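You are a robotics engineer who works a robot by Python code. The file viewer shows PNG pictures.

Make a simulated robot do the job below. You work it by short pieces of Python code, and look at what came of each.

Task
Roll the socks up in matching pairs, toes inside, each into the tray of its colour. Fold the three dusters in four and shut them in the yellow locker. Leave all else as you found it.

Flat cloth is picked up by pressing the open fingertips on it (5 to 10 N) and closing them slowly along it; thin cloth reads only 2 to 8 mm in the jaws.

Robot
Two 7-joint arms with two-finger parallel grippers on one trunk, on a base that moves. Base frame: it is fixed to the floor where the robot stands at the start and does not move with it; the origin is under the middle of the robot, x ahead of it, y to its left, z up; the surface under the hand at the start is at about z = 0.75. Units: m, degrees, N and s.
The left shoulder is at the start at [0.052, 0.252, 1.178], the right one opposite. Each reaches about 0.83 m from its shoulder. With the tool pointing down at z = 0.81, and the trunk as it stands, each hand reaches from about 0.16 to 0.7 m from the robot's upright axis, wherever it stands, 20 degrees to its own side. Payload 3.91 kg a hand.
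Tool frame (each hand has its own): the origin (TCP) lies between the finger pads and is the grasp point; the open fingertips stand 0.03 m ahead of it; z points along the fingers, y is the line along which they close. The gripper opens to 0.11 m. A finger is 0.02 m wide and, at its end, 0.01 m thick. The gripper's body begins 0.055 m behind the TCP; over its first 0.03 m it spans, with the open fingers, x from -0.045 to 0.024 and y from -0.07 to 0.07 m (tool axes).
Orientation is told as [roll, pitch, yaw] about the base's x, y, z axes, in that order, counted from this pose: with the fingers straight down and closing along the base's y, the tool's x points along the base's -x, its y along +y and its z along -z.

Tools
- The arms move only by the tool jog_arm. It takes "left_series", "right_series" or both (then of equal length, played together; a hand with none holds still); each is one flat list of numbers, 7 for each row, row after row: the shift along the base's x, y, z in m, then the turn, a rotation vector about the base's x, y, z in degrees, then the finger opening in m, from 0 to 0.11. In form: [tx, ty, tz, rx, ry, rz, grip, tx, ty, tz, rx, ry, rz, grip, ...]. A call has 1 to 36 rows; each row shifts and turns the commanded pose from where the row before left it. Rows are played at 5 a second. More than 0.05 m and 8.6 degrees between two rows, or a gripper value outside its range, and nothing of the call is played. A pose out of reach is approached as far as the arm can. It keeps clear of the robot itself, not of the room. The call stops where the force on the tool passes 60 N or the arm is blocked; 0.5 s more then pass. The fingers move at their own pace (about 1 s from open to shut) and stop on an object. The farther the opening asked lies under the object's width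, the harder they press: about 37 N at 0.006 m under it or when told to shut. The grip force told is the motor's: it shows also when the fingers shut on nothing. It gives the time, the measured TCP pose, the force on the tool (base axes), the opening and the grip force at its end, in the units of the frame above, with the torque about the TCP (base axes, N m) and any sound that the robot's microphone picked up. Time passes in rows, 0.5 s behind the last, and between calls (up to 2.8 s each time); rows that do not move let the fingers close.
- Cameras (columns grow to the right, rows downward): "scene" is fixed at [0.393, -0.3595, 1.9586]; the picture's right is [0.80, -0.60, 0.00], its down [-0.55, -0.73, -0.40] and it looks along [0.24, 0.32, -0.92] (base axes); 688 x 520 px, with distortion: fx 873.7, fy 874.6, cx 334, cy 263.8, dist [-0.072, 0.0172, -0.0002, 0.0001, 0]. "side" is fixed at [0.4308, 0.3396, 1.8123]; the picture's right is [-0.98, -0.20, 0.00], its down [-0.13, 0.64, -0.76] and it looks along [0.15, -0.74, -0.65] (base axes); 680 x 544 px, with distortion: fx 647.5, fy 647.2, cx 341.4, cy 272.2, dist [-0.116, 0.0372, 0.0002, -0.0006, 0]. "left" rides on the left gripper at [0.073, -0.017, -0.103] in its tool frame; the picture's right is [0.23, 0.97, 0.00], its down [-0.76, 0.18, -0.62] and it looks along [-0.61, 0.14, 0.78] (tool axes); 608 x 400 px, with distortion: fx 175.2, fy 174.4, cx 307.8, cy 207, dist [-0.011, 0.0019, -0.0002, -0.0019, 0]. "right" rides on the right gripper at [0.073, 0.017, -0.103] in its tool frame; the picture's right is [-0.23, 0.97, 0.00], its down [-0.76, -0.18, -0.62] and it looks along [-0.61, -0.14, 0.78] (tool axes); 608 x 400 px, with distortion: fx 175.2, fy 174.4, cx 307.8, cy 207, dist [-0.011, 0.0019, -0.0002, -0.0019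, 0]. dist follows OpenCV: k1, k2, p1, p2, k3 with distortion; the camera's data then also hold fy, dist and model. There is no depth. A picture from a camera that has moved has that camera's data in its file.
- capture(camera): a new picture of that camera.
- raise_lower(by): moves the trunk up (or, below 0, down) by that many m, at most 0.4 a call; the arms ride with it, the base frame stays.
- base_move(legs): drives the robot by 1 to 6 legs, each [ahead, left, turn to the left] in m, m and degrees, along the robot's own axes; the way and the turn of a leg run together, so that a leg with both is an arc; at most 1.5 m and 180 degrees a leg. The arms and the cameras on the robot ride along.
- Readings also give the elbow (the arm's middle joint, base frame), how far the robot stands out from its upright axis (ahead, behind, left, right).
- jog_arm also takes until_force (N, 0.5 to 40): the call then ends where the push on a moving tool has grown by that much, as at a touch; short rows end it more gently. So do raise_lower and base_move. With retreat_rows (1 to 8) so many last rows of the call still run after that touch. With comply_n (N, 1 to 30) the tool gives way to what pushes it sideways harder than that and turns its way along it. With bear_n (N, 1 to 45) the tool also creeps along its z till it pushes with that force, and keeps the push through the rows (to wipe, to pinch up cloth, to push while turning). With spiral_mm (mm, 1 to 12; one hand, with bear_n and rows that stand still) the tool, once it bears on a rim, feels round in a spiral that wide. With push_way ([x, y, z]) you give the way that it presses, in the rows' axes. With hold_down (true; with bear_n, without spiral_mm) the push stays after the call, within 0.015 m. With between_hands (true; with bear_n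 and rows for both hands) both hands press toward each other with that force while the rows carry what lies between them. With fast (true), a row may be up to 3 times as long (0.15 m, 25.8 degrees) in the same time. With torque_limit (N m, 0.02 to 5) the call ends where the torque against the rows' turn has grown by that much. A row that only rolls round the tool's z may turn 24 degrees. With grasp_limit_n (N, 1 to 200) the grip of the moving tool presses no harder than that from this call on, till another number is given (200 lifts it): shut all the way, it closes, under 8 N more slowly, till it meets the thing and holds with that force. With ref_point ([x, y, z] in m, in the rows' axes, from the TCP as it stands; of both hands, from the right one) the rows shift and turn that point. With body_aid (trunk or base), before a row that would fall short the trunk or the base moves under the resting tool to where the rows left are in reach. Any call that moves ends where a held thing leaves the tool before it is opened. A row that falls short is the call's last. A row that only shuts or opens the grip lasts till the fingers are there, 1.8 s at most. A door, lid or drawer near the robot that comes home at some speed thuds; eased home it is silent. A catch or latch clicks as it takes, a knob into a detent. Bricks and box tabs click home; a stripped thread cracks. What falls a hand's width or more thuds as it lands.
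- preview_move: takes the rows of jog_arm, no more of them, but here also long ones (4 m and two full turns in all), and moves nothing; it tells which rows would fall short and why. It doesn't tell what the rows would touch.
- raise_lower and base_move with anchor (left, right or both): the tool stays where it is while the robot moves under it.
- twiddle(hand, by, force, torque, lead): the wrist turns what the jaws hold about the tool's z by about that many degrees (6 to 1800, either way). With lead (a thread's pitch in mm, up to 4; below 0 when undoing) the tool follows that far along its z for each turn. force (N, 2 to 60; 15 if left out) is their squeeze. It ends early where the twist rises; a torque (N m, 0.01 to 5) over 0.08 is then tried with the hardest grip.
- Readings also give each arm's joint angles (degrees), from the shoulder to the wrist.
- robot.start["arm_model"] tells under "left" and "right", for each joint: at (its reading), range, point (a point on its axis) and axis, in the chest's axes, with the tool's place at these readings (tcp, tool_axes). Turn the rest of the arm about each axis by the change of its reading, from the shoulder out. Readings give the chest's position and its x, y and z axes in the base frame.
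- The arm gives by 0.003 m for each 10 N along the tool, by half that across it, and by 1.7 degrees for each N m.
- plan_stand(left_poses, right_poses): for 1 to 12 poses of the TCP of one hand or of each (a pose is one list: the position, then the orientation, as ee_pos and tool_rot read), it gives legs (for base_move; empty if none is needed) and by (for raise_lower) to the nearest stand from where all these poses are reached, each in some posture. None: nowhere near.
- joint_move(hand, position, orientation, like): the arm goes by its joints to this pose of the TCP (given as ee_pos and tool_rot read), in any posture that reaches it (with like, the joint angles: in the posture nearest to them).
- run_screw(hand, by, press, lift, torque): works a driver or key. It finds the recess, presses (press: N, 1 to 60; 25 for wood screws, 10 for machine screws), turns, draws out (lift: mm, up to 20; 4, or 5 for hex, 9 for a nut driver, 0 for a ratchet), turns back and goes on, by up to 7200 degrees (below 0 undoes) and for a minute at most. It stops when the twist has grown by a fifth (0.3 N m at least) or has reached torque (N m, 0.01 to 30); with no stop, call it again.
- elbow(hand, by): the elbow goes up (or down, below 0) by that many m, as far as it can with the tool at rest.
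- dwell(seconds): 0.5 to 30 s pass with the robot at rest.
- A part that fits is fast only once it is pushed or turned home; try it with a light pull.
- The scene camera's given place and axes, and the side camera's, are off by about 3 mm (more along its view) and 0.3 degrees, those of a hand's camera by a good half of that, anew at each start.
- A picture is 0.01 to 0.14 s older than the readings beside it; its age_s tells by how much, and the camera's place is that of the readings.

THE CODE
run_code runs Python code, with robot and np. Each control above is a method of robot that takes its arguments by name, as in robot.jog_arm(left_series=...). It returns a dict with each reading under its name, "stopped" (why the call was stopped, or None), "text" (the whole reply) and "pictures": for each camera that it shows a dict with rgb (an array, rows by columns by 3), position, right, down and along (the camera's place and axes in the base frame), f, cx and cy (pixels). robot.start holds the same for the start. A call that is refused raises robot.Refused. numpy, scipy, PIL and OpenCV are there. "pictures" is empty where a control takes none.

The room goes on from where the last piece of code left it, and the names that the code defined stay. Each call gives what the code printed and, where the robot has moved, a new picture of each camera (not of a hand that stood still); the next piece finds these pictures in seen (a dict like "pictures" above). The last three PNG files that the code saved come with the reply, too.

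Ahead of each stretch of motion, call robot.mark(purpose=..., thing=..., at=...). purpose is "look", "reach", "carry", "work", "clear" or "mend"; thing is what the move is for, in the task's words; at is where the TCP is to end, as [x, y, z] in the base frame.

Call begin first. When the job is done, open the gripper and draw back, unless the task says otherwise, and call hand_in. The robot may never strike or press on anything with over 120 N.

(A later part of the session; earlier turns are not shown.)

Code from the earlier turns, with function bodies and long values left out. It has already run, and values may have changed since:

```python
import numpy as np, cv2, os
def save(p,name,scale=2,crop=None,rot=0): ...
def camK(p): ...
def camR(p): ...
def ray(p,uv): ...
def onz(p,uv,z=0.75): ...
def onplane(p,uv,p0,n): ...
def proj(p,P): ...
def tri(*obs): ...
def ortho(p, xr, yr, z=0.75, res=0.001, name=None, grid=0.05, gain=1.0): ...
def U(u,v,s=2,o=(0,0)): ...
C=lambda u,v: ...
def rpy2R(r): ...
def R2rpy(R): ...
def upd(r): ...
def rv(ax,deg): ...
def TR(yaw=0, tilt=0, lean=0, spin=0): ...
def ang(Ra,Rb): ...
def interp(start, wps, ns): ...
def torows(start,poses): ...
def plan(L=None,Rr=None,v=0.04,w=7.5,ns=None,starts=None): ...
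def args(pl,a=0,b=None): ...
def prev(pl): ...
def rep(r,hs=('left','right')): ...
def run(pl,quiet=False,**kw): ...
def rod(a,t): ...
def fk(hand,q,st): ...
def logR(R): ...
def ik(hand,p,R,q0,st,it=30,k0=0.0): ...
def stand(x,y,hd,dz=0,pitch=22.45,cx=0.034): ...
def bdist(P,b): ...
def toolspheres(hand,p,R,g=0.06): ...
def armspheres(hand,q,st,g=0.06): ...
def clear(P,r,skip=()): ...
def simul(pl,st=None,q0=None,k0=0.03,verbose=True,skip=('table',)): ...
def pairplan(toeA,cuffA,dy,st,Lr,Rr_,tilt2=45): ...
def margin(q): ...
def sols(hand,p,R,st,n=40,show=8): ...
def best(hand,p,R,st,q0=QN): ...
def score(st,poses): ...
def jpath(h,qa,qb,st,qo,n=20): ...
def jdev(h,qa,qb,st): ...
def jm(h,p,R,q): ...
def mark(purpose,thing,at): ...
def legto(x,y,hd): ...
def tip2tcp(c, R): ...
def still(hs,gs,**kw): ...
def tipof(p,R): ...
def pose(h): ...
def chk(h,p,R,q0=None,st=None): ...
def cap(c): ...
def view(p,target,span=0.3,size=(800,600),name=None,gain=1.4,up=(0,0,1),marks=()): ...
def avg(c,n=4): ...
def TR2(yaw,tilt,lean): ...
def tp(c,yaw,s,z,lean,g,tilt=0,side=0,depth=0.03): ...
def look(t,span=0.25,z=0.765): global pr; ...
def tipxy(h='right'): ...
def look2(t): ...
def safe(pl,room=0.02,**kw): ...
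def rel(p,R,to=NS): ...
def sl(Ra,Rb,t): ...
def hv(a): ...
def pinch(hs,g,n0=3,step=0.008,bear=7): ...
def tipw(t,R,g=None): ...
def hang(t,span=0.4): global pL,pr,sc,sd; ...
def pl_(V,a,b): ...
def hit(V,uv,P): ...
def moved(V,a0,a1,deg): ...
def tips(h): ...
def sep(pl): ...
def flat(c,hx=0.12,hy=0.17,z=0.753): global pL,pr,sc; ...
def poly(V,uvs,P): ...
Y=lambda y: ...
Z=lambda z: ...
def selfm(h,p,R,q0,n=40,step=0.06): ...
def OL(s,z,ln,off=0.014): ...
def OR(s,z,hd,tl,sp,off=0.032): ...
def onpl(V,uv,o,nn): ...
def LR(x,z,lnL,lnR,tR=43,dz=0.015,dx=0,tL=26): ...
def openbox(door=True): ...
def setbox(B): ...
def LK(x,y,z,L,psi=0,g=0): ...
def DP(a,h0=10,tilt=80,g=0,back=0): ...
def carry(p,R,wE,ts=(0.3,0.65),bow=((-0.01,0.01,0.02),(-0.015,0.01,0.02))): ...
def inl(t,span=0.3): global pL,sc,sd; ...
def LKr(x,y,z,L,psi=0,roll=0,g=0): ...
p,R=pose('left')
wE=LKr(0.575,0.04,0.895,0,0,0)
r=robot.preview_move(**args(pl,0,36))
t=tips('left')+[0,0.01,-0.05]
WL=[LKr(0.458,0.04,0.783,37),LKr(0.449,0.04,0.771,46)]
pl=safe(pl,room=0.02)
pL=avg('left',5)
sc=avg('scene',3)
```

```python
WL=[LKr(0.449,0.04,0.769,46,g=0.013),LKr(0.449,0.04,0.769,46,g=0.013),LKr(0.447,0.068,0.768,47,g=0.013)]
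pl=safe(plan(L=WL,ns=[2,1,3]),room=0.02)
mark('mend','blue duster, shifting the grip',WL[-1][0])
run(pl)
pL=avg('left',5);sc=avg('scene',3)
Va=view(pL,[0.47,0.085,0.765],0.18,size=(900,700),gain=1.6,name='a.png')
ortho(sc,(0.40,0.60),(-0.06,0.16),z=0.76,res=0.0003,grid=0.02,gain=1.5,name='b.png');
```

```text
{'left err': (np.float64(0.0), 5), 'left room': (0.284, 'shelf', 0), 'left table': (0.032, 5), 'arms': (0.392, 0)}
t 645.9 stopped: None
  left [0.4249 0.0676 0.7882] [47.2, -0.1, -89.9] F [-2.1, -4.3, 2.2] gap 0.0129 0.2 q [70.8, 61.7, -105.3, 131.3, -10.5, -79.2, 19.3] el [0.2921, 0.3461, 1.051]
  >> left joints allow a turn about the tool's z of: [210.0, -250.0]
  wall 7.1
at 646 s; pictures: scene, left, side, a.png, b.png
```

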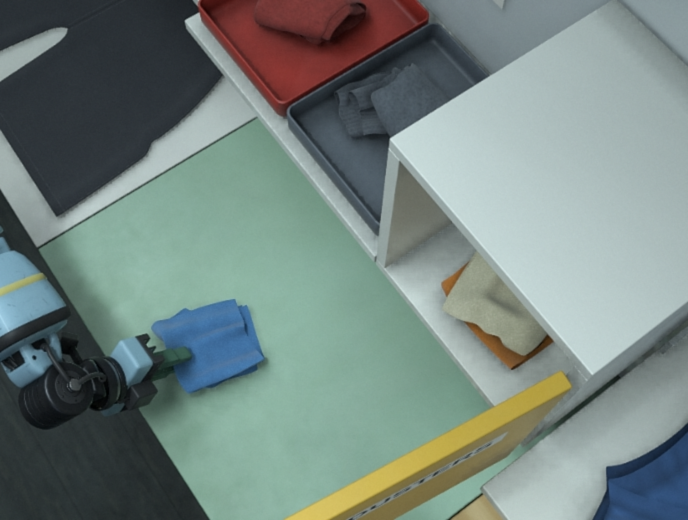

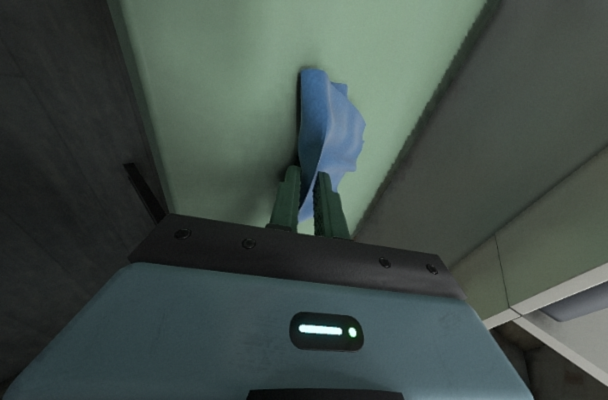

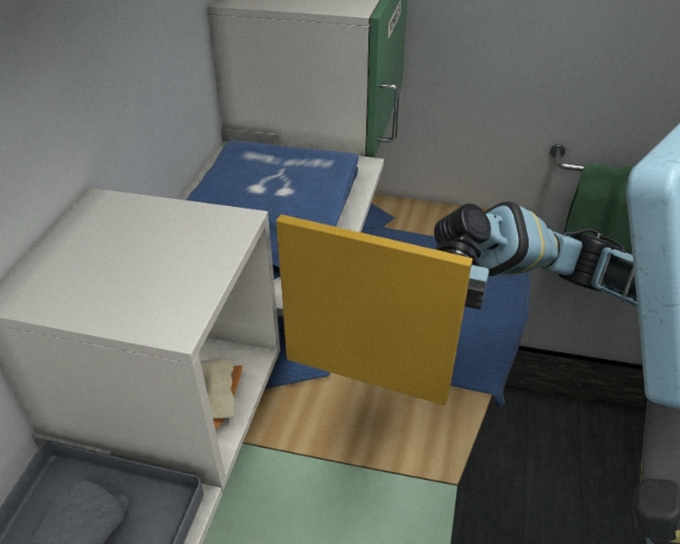

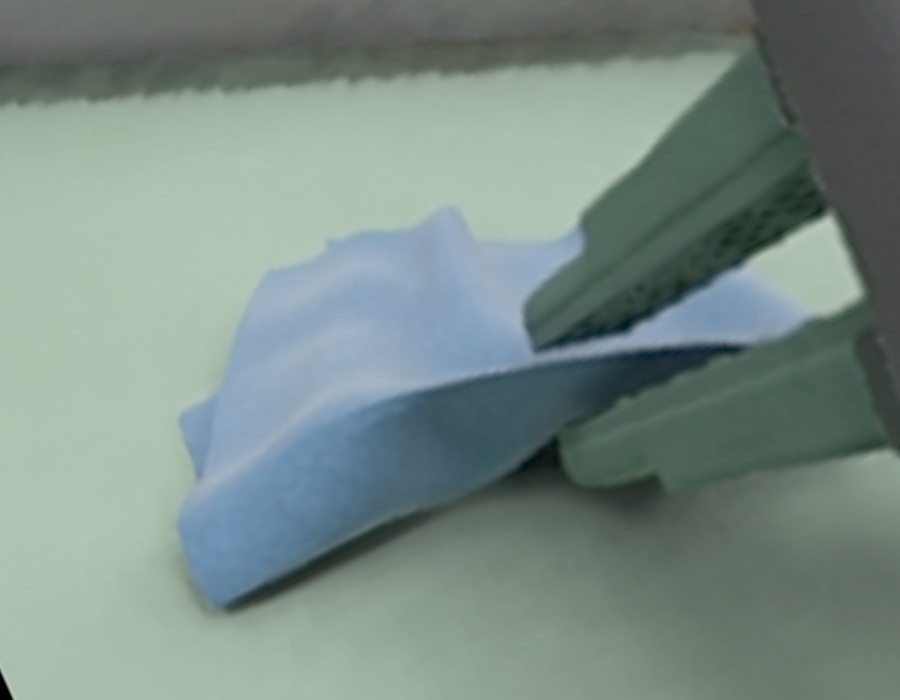

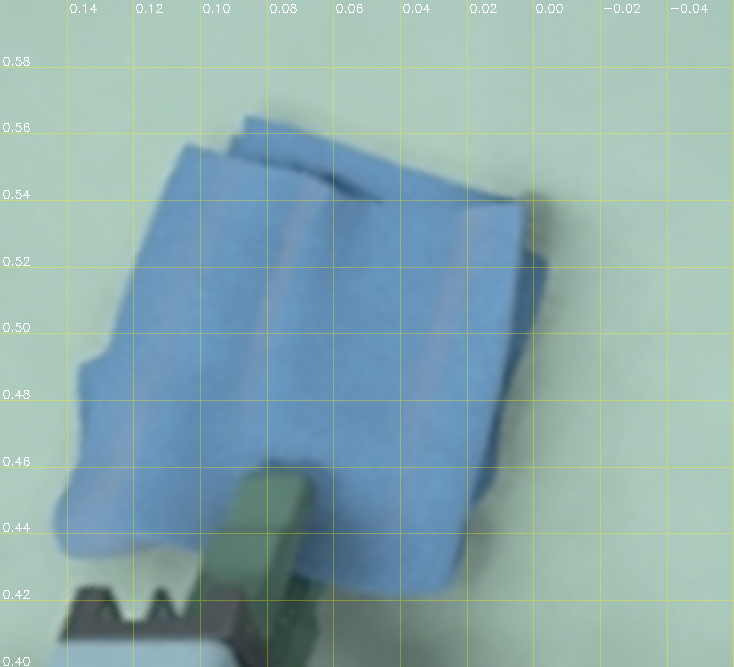

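```python
WL=[LKr(0.441,0.070,0.7645,50,-6,g=0.013),LKr(0.449,0.102,0.7645,50,-16,g=0.013)]
pl=plan(L=WL,ns=[2,3]);simul(pl)
pl=safe(pl,room=0.02)
run(pl)
pL=avg('left',5);sc=avg('scene',3)
Va=view(pL,[0.47,0.11,0.765],0.18,size=(900,700),gain=1.6,name='a.png')
ortho(sc,(0.40,0.60),(-0.03,0.19),z=0.768,res=0.0003,grid=0.02,gain=1.5,name='b.png');
```

```text
1 left [  66.   65. -104.  131.  -19.  -73.   17.] el [0.27 0.36 1.05]
4 left [  63.   75. -100.  129.  -24.  -54.   14.] el [0.24 0.39 1.09]
{'left err': (np.float64(0.0), 4), 'left room': (0.29, 'shelf', 4), 'left table': (0.021, 4), 'arms': (0.432, 0)}
{'left err': (np.float64(0.0), 4), 'left room': (0.29, 'shelf', 4), 'left table': (0.021, 4), 'arms': (0.432, 0)}
t 647.3 stopped: None
  left [0.4269 0.1089 0.7841] [49.7, 0.2, -106.2] F [-2.1, -4.2, 1.7] gap 0.0129 0.1 q [71.2, 74.7, -109.0, 128.8, -24.1, -54.2, 15.9] el [0.2489, 0.39, 1.0949]
  >> left joints allow a turn about the tool's z of: [200.0, -160.0]
  wall 5.1
at 647 s; pictures: scene, left, side, a.png, b.png
```

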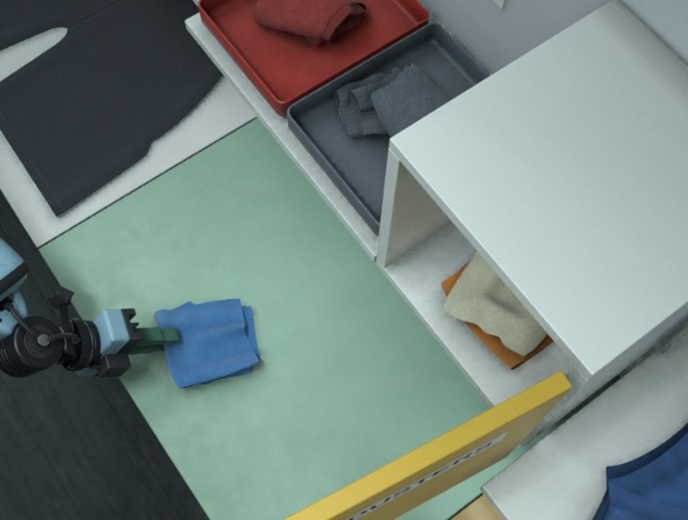

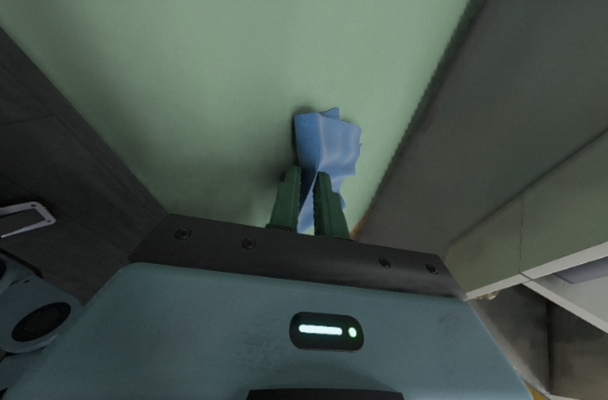

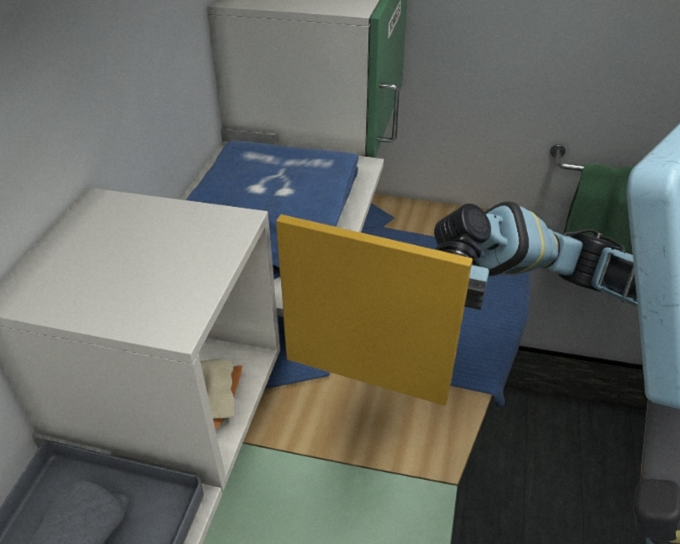

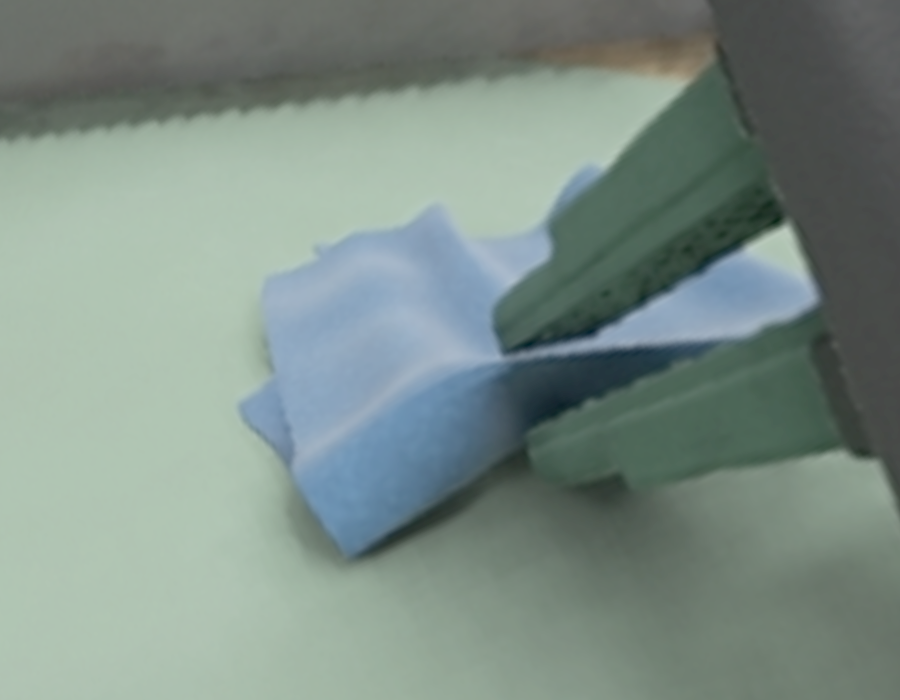

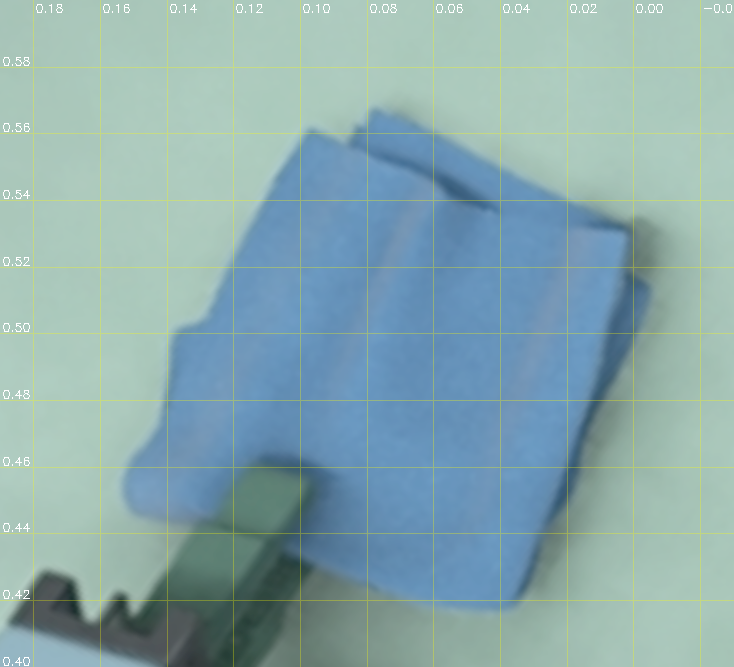

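```python
c=np.array([0.449,0.102,0.7645])+0.007*hv(-16)-0.009*hv(74)
WL=[LKr(*c,50,-16,g=0.013),LKr(c[0],c[1],c[2]+0.001,50,-16,g=0.0),(None,None,0)]
run(safe(plan(L=WL,ns=[2,2,1])))
pL=avg('left',5);sc=avg('scene',3)
Va=view(pL,[0.47,0.11,0.765],0.18,size=(900,700),gain=1.6,name='a.png')
ortho(sc,(0.40,0.60),(-0.03,0.19),z=0.768,res=0.0003,grid=0.02,gain=1.5,name='b.png');
```

```text
{'left err': (np.float64(0.0), 4), 'left room': (0.286, 'shelf', 1), 'left table': (0.02, 1), 'arms': (0.466, 3)}
t 649.2 stopped: None
  left [0.4314 0.0975 0.7849] [50.2, -0.5, -106.2] F [-1.9, -4.3, 2.1] gap 0.0028 37.1 q [71.1, 72.9, -108.2, 128.6, -23.4, -55.2, 15.8] el [0.255, 0.3849, 1.0891]
  >> left joints allow a turn about the tool's z of: [200.0, -170.0]
  wall 8.2
at 649 s; pictures: scene, left, side, a.png, b.png
```

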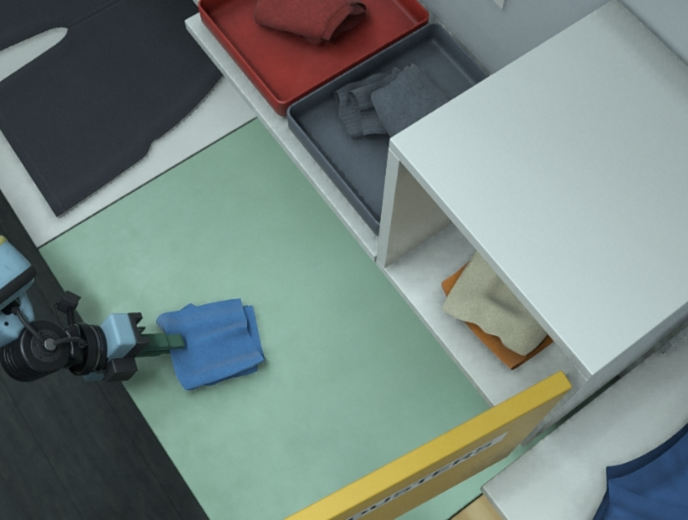

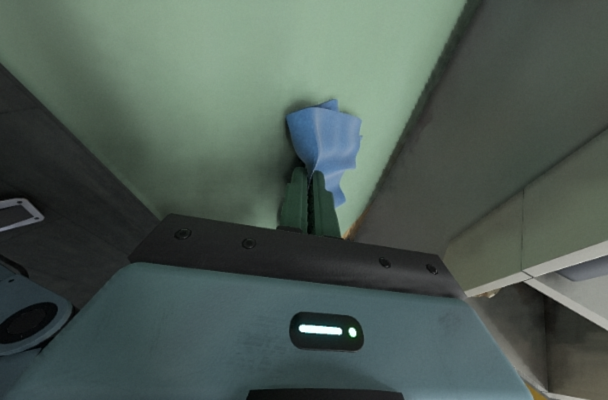

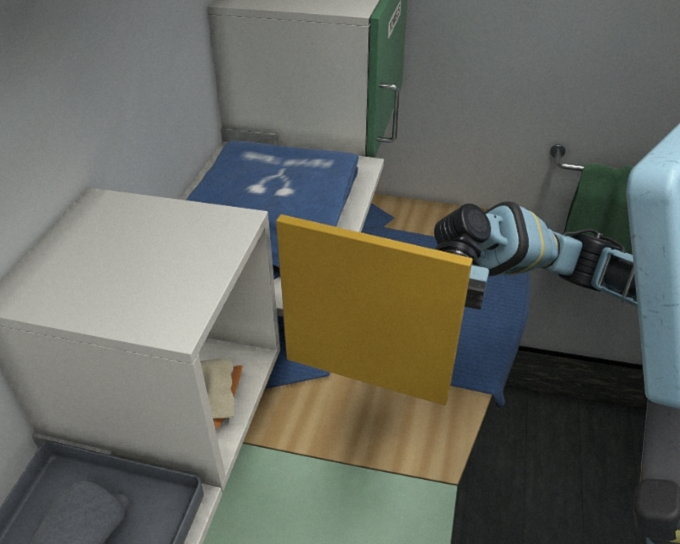

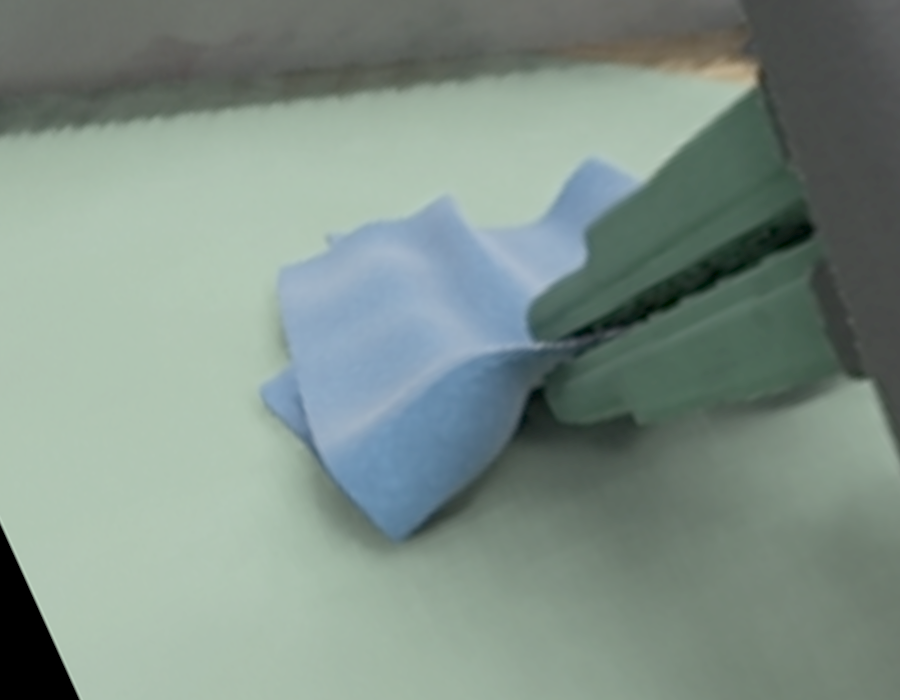

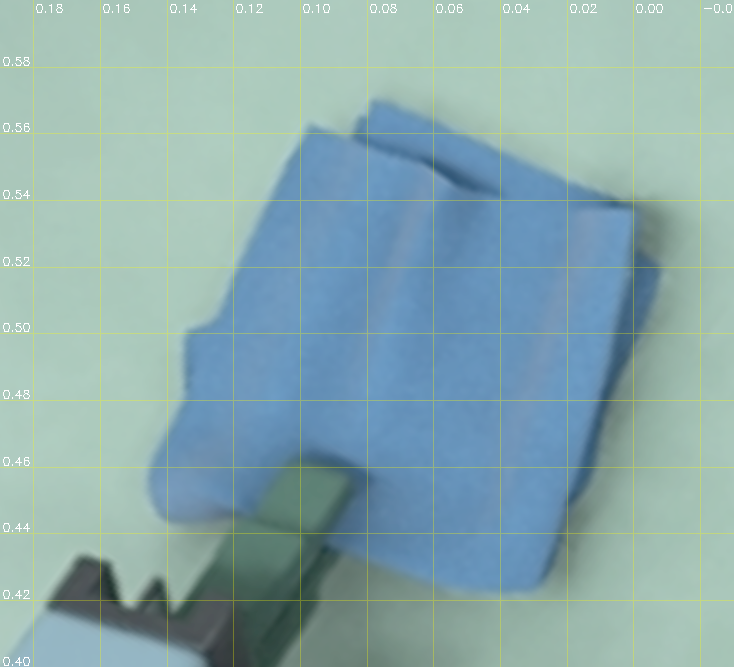

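```python
wE=LKr(0.62,-0.188,1.215,88,-8,0)
WL=[LKr(0.485,0.078,0.82,48,-15),LKr(0.52,0.05,0.90,50,-13),LKr(0.56,-0.06,1.06,66,-11),wE]
pl=plan(L=WL,w=8,v=0.033);print(pl['ns']);simul(pl)
r=robot.preview_move(**args(pl,0,36));print(r['text'][:300]);assert 'every row' in r['text']
pl=safe(pl,room=0.025)
mark('carry','blue duster',LK(0.725,-0.21,1.11,54,-2)[0])
run(pl)
for i in range(10): cap('scene')
Va,Vb,Vc=inl([0.64,-0.19,1.16])
```

```text
[2, 3, 6, 7]
1 left [  77.   75. -101.  134.   -4.  -57.    3.] el [0.26 0.39 1.11]
4 left [ 83.  72. -90. 138.  12. -65.  -6.] el [0.28 0.38 1.12]
10 left [ 93.  50. -76. 138.  15. -91.  -9.] el [0.37 0.28 1.11]
17 left [104.  23. -73. 115.  -0. -94. -15.] el [0.43 0.14 1.14]
{'left err': (np.float64(0.0), 17), 'left room': (0.031, 'door0', 17), 'left table': (0.051, 0), 'arms': (0.121, 17)}
every row is in reach
{'left err': (np.float64(0.0), 17), 'left room': (0.031, 'door0', 17), 'left table': (0.051, 0), 'arms': (0.121, 17)}
t 653.3 stopped: None
  left [ 0.5903 -0.1837  1.216 ] [87.8, 0.3, -97.8] F [-3.1, -5.9, 1.7] gap 0.0028 37.4 q [117.4, 25.4, -87.7, 114.8, 8.1, -93.8, -2.3] el [0.435, 0.149, 1.2079]
  >> left joints allow a turn about the tool's z of: [220.0, -230.0]
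  wall 21.0
at 654 s; pictures: scene, left, side, a.png, b.png, c.png
```

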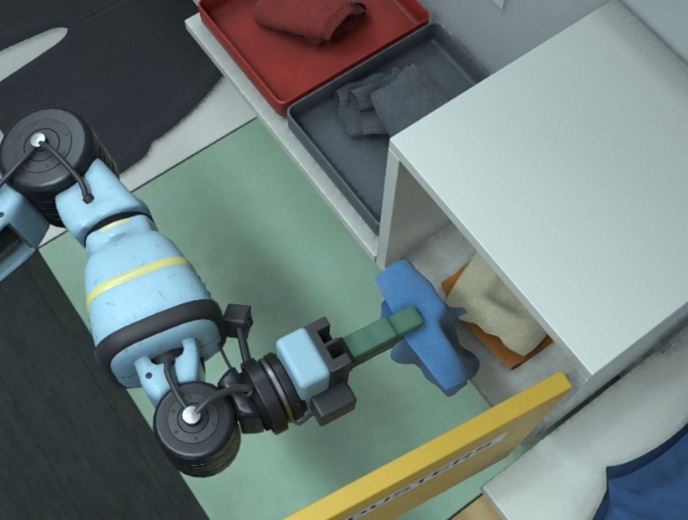

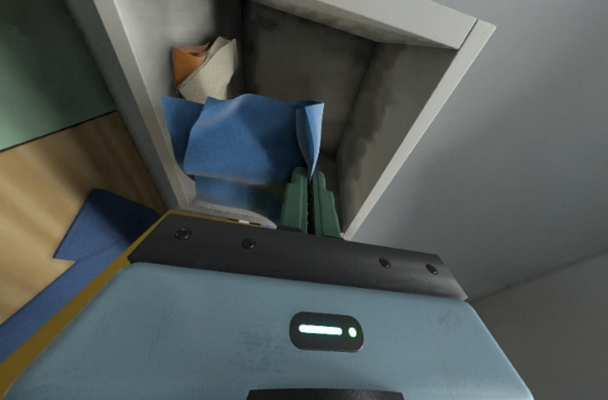

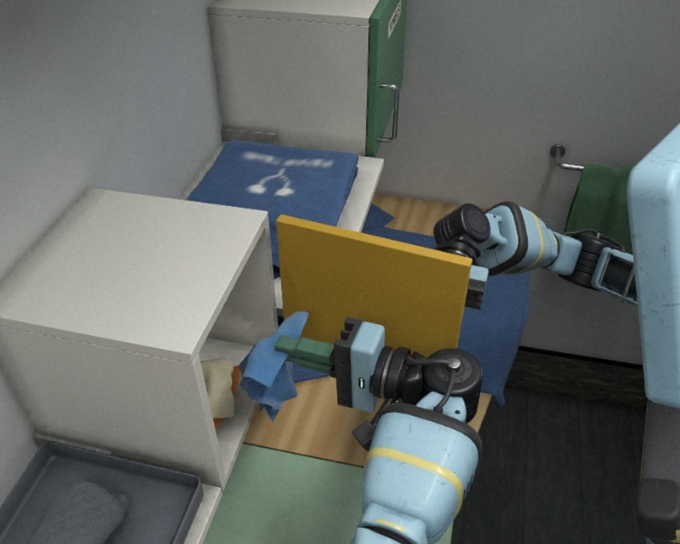

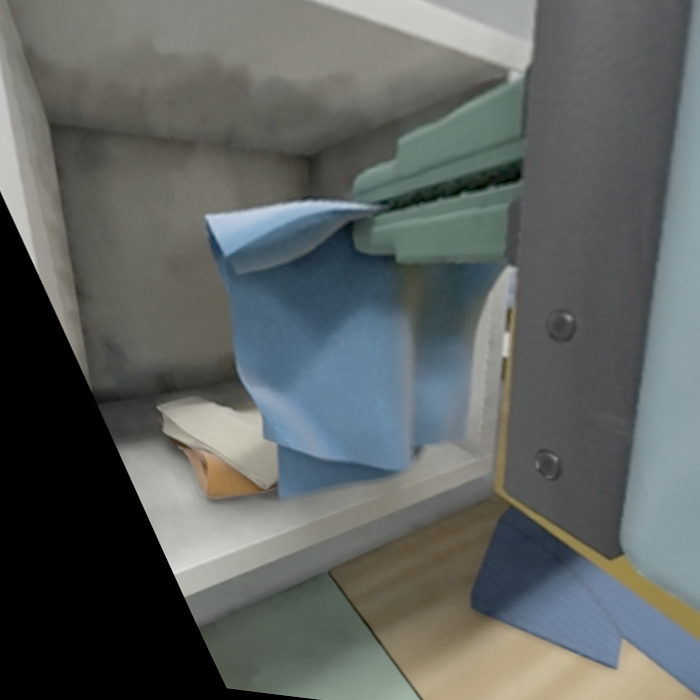

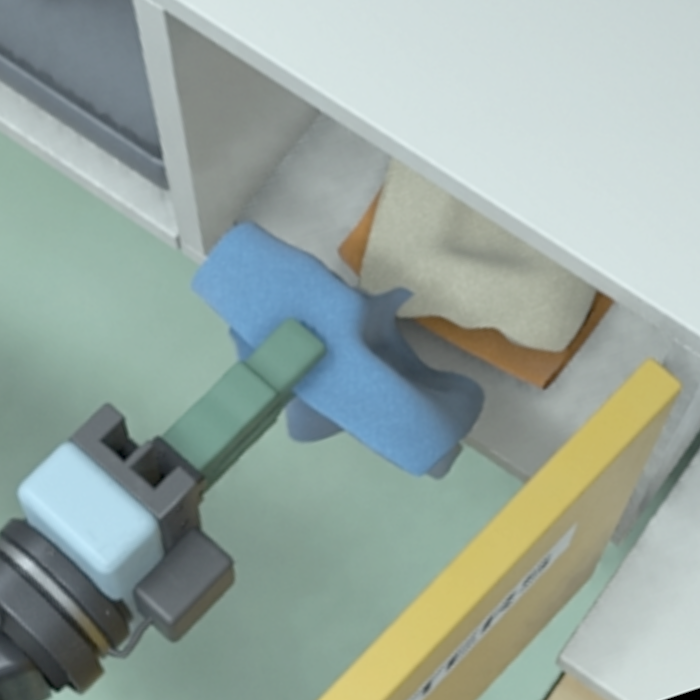

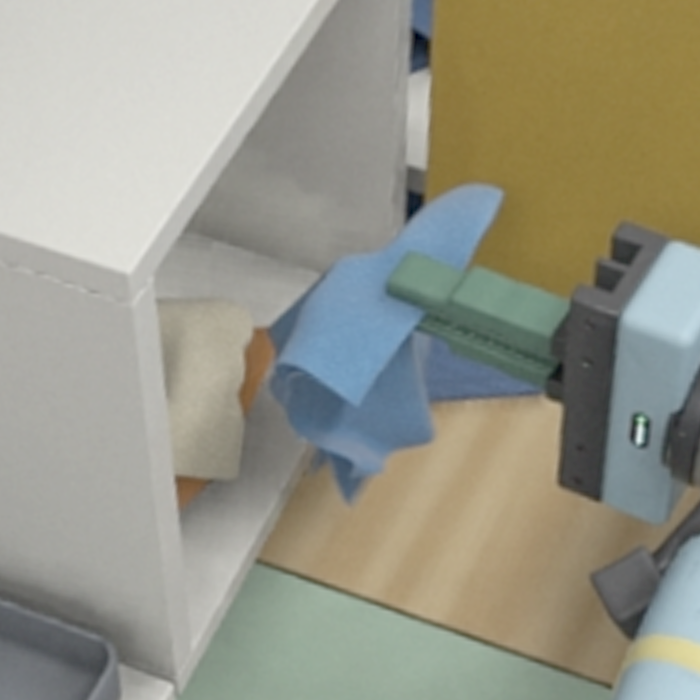

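```python
print('low L',tri((Va,(280,497)),(Vc,(347,503))))
print('outer L',tri((Va,(265,435)),(Vc,(382,470))))
print('wave',tri((Va,(405,470)),(Vc,(432,437)),(Vb,(297,438))))
print('fold L',tri((Va,(238,274)),(Vc,(357,404)),(Vb,(193,283))))
print('fold R',tri((Vb,(420,473)),(Vc,(500,190))))
print('far R',tri((Vb,(480,395)),(Vc,(318,272))),'far mid',tri((Vb,(410,292)),(Vc,(270,332))))
print('near R',tri((Va,(465,440)),(Vb,(440,476))))
```

```text
low L (array([ 0.6248, -0.1484,  1.1114]), [0.0009, 0.0009])
outer L (array([ 0.6066, -0.1397,  1.149 ]), [0.0022, 0.0022])
wave (array([ 0.6014, -0.1873,  1.123 ]), [0.0018, 0.0014, 0.0027])
fold L (array([ 0.6145, -0.1322,  1.1979]), [0.0039, 0.0014, 0.0044])
fold R (array([ 0.5966, -0.253 ,  1.2138]), [0.0001, 0.0001])
far R (array([ 0.6694, -0.2436,  1.1394]), [0.0078, 0.0078]) far mid (array([ 0.6797, -0.1944,  1.1508]), [0.0003, 0.0003])
near R (array([ 0.6266, -0.2476,  1.1092]), [0.0026, 0.0026])
at 654 s; pictures: none, as the robot has not moved
```

```python
WL=[LKr(0.655,-0.192,1.212,89,-6,1),LKr(0.755,-0.2,1.209,90,-1.5,3),LKr(0.838,-0.201,1.204,88,0,3),LKr(0.827,-0.201,1.187,83,0,3),LKr(0.797,-0.201,1.167,76,0,3),LKr(0.767,-0.201,1.145,68,0,3)]
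pl=plan(L=WL,ns=[1,3,4,2,3,3]);simul(pl)
pl=safe(pl,room=0.014)
run(pl)
pL=avg('left',8)
Va=view(pL,[0.79,-0.19,1.115],0.19,size=(1000,700),gain=2.2,name='a.png')
```

```text
0 left [116.  24. -88. 107.   5. -90.  -3.] el [0.44 0.14 1.2 ]
3 left [113.  17. -86.  82.   1. -76.  -7.] el [0.44 0.1  1.19]
7 left [112.   7. -81.  55.   1. -59. -12.] el [0.43 0.04 1.18]
9 left [110.   8. -78.  58.   4. -63. -16.] el [0.44 0.05 1.17]
12 left [108.  10. -74.  66.   9. -72. -21.] el [0.44 0.06 1.16]
15 left [106.  11. -71.  72.  15. -80. -24.] el [0.44 0.07 1.15]
{'left err': (np.float64(0.0), 15), 'left room': (0.016, 'lkC', 5), 'left table': (0.341, 15), 'arms': (0.117, 1)}
{'left err': (np.float64(0.0), 15), 'left room': (0.016, 'lkC', 5), 'left table': (0.341, 15), 'arms': (0.117, 1)}
t 659.7 stopped: None
  left [ 0.739  -0.2018  1.1564] [68.1, 3.0, -89.8] F [-2.6, -5.2, 2.2] gap 0.0028 37.5 q [115.1, 12.7, -85.5, 72.2, 25.1, -76.5, -15.1] el [0.4382, 0.0739, 1.1961]
  >> left joints allow a turn about the tool's z of: [180.0, -230.0]
  wall 34.0
at 660 s; pictures: scene, left, side, a.png
```

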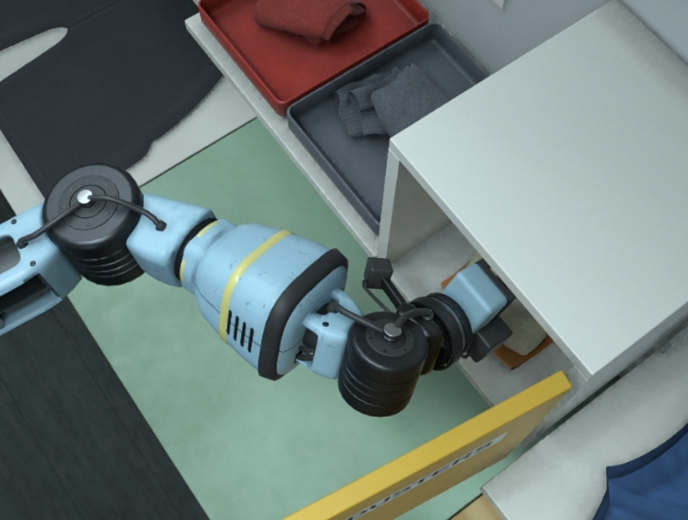

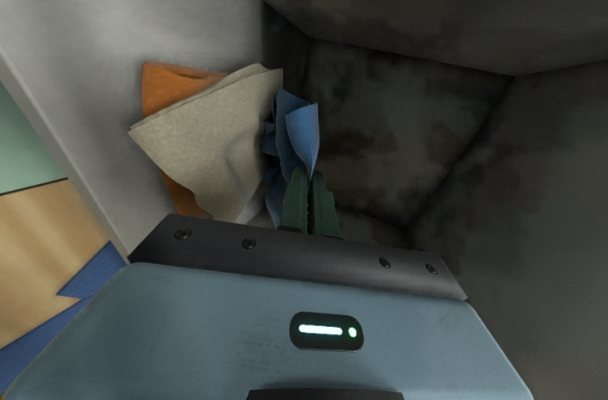

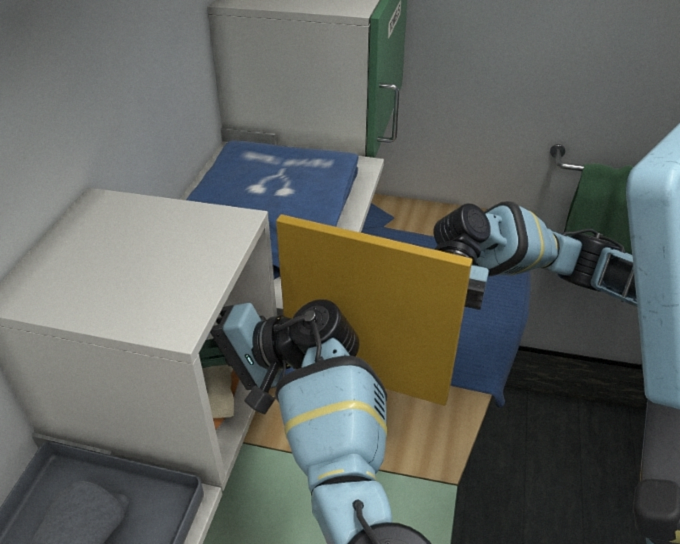

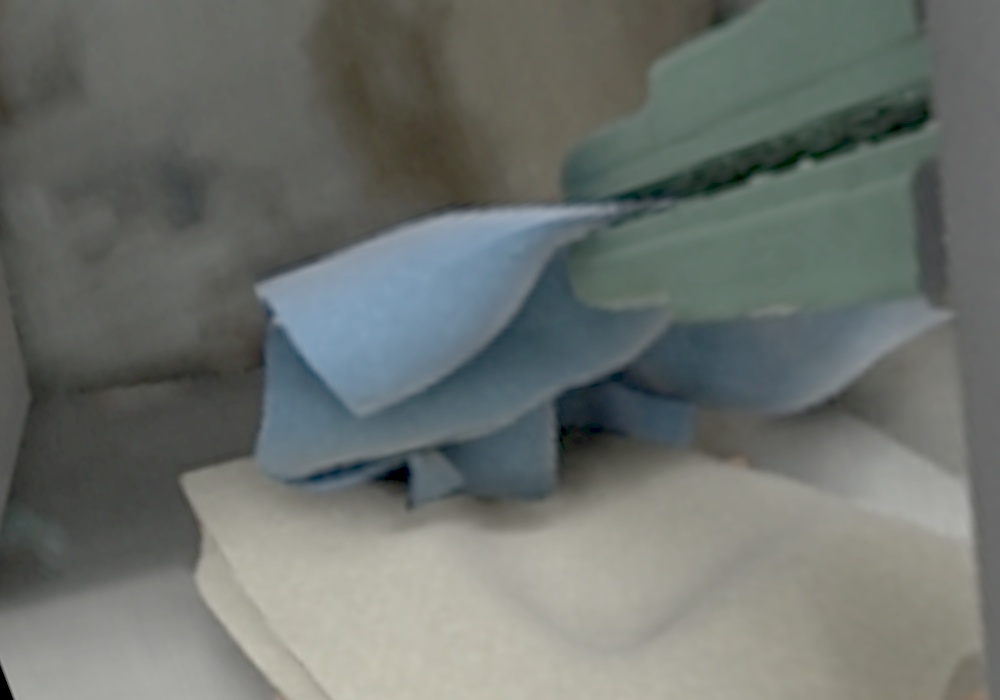

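```python
for uv in((410,505),(465,490),(550,497),(690,443),(290,485),(180,478)):
    print(uv,[onz(Va,uv,z).round(3).tolist() for z in(1.075,1.085,1.095)])
print(Va['position'])
pL=avg('left',14)
Va=view(pL,[0.80,-0.19,1.10],0.13,size=(1000,700),gain=3.0,name='a.png')
```

```text
(410, 505) [[0.806, -0.175, 1.075], [0.79, -0.171, 1.085], [0.774, -0.167, 1.095]]
(465, 490) [[0.807, -0.188, 1.075], [0.791, -0.183, 1.085], [0.776, -0.178, 1.095]]
(550, 497) [[0.798, -0.205, 1.075], [0.783, -0.198, 1.085], [0.768, -0.191, 1.095]]
(690, 443) [[0.808, -0.247, 1.075], [0.793, -0.236, 1.085], [0.777, -0.225, 1.095]]
(290, 485) [[0.823, -0.152, 1.075], [0.806, -0.15, 1.085], [0.789, -0.149, 1.095]]
(180, 478) [[0.835, -0.13, 1.075], [0.817, -0.13, 1.085], [0.799, -0.13, 1.095]]
[ 0.6363 -0.1309  1.1831]
at 660 s; pictures: a.png
```

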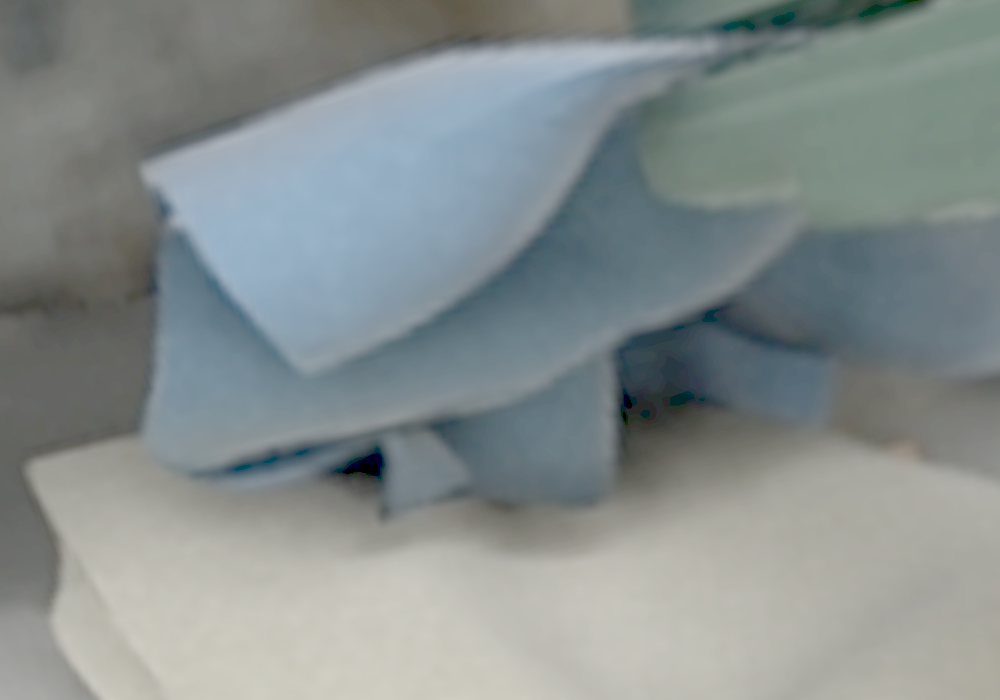

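```python
WL=[LKr(0.742,-0.201,1.166,72,0,3)]
pl=safe(plan(L=WL,ns=[4]),room=0.014)
run(pl)
pL=avg('left',12)
Va=view(pL,[0.775,-0.19,1.12],0.16,size=(1000,700),gain=2.6,name='a.png')
```

```text
{'left err': (np.float64(0.0), 3), 'left room': (0.02, 'door1', 3), 'left table': (0.367, 0), 'arms': (0.128, 3)}
t 661.0 stopped: None
  left [ 0.7129 -0.2014  1.1753] [72.0, 2.6, -90.0] F [-2.3, -5.5, 1.8] gap 0.0028 36.8 q [115.9, 15.0, -85.6, 80.5, 21.8, -81.1, -11.9] el [0.439, 0.088, 1.2009]
  >> left joints allow a turn about the tool's z of: [190.0, -230.0]
  wall 9.0
at 661 s; pictures: scene, left, side, a.png
```

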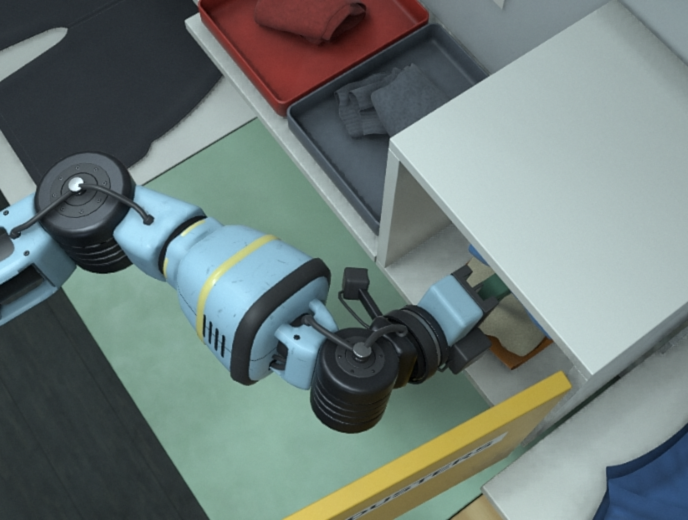

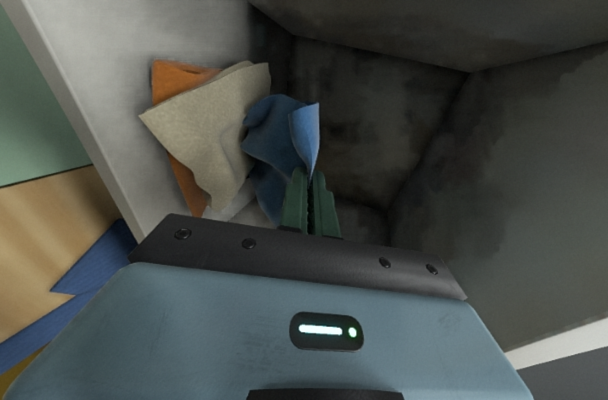

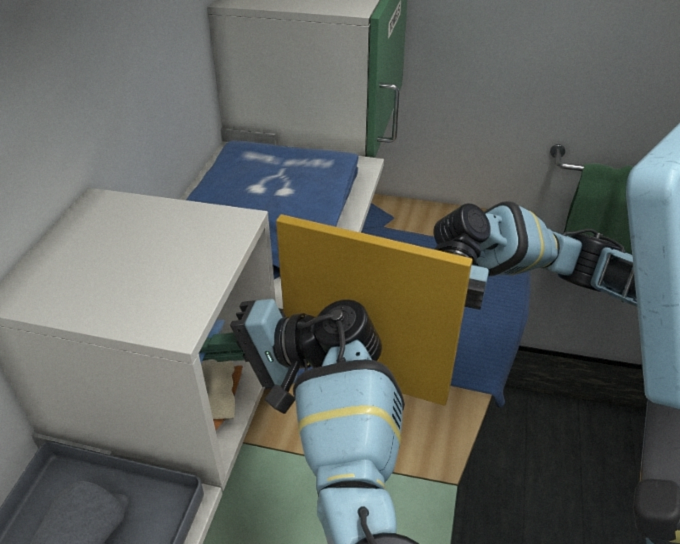

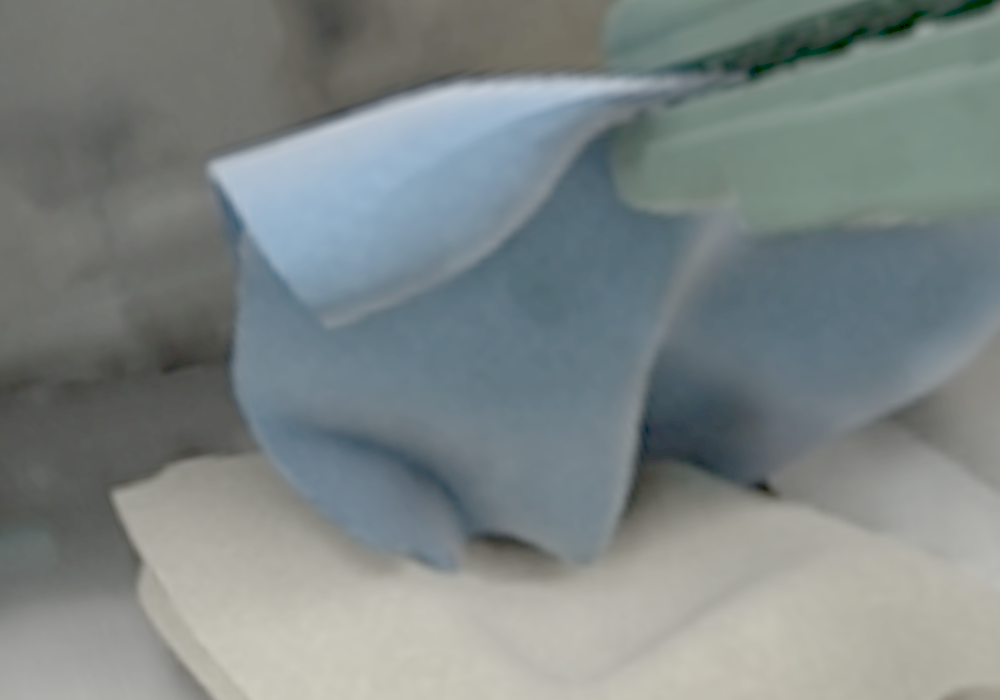

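```python
WL=[LKr(0.765,-0.201,1.198,86,0,3),LKr(0.80,-0.201,1.208,90,0,3),LKr(0.836,-0.201,1.206,89,0,3)]
pl=safe(plan(L=WL,ns=[3,2,3]),room=0.014)
mark('mend','blue duster, curled corner',WL[-1][0])
run(pl)
for i in range(6): cap('scene')
pL=avg('left',12)
Va=view(pL,[0.83,-0.19,1.14],0.19,size=(1000,800),gain=2.6,name='a.png')
```

```text
{'left err': (np.float64(0.0), 7), 'left room': (0.017, 'lkC', 3), 'left table': (0.366, 7), 'arms': (0.126, 0)}
t 663.1 stopped: None
  left [ 0.8064 -0.2009  1.2053] [89.3, 3.3, -89.8] F [-3.0, -5.9, 2.0] gap 0.0028 37.4 q [115.3, 8.1, -90.0, 55.6, 4.2, -59.8, -6.0] el [0.4348, 0.048, 1.1959]
  >> left joints allow a turn about the tool's z of: [190.0, -220.0]
  wall 10.3
at 664 s; pictures: scene, left, side, a.png
```

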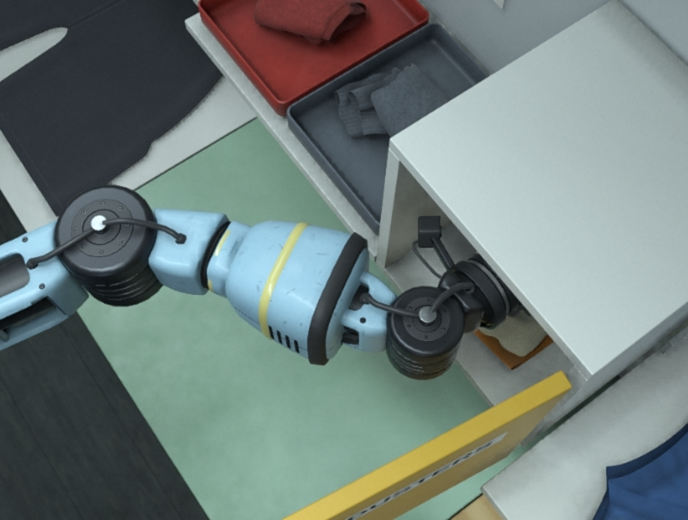

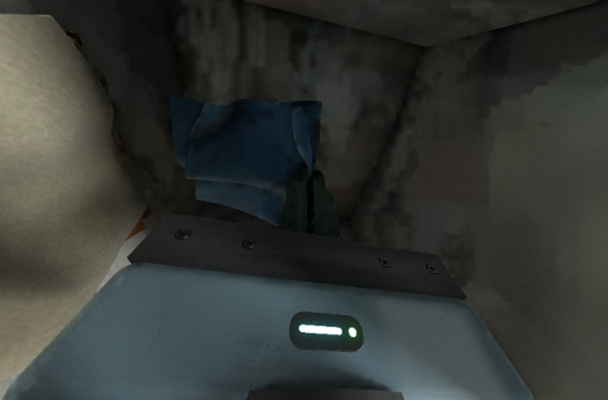

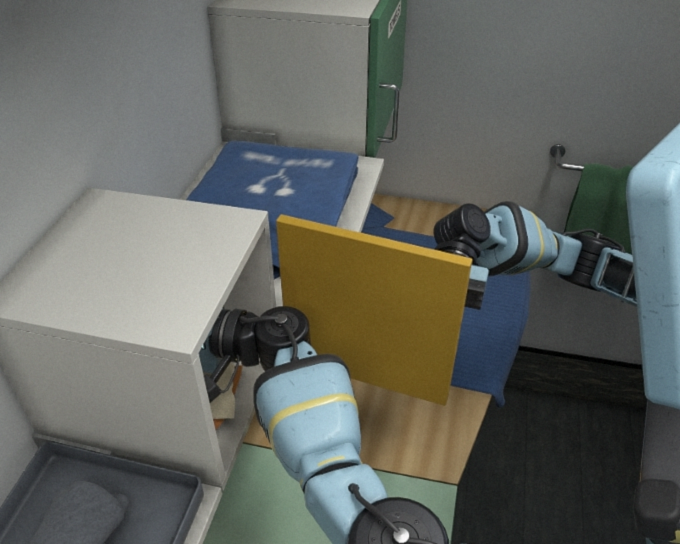

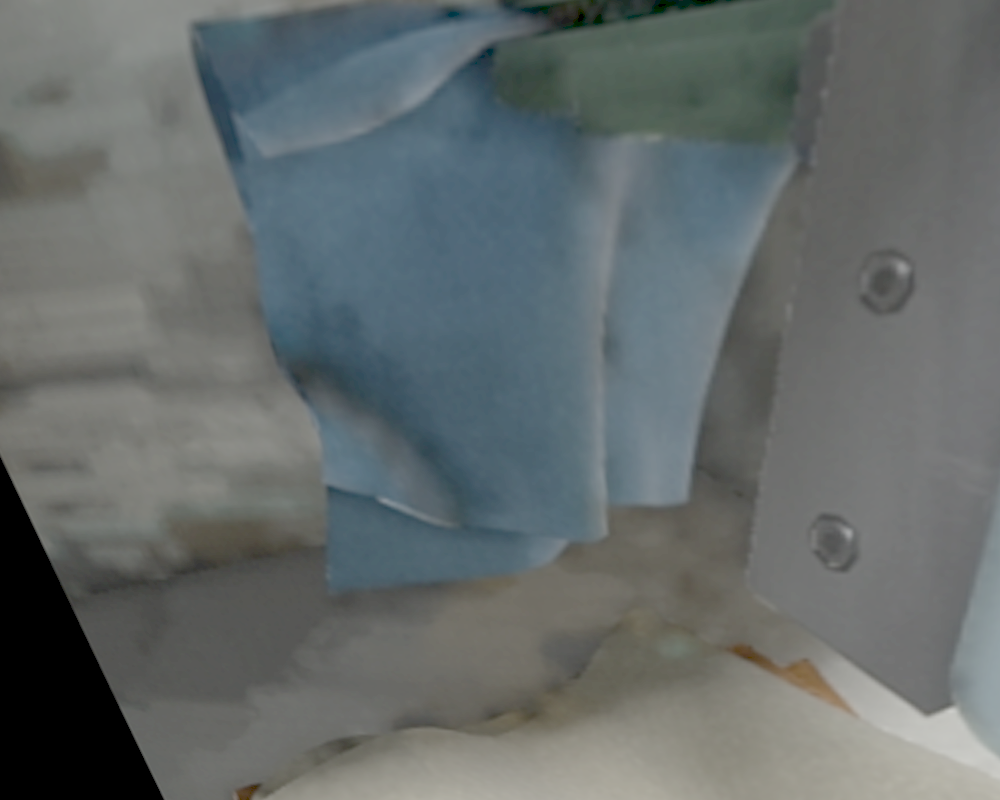

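```python
for uv in((640,610),(540,705),(430,730),(330,745),(250,790),(800,660)):
    print(uv,[onz(Va,uv,z).round(3).tolist() for z in(1.065,1.075,1.085,1.095)])
print(Va['position'])
Vx=view(pL,[0.80,-0.17,1.08],0.18,size=(900,700),gain=2.2,name='a.png')
```

```text
(640, 610) [[0.849, -0.241, 1.065], [0.837, -0.232, 1.075], [0.826, -0.223, 1.085], [0.814, -0.215, 1.095]]
(540, 705) [[0.829, -0.199, 1.065], [0.819, -0.194, 1.075], [0.809, -0.188, 1.085], [0.799, -0.183, 1.095]]
(430, 730) [[0.832, -0.174, 1.065], [0.822, -0.171, 1.075], [0.812, -0.167, 1.085], [0.802, -0.164, 1.095]]
(330, 745) [[0.838, -0.154, 1.065], [0.827, -0.152, 1.075], [0.816, -0.15, 1.085], [0.806, -0.148, 1.095]]
(250, 790) [[0.833, -0.136, 1.065], [0.823, -0.136, 1.075], [0.812, -0.135, 1.085], [0.802, -0.134, 1.095]]
(800, 660) [[0.815, -0.264, 1.065], [0.806, -0.254, 1.075], [0.797, -0.243, 1.085], [0.788, -0.232, 1.095]]
[ 0.7017 -0.1282  1.1939]
at 664 s; pictures: a.png
```

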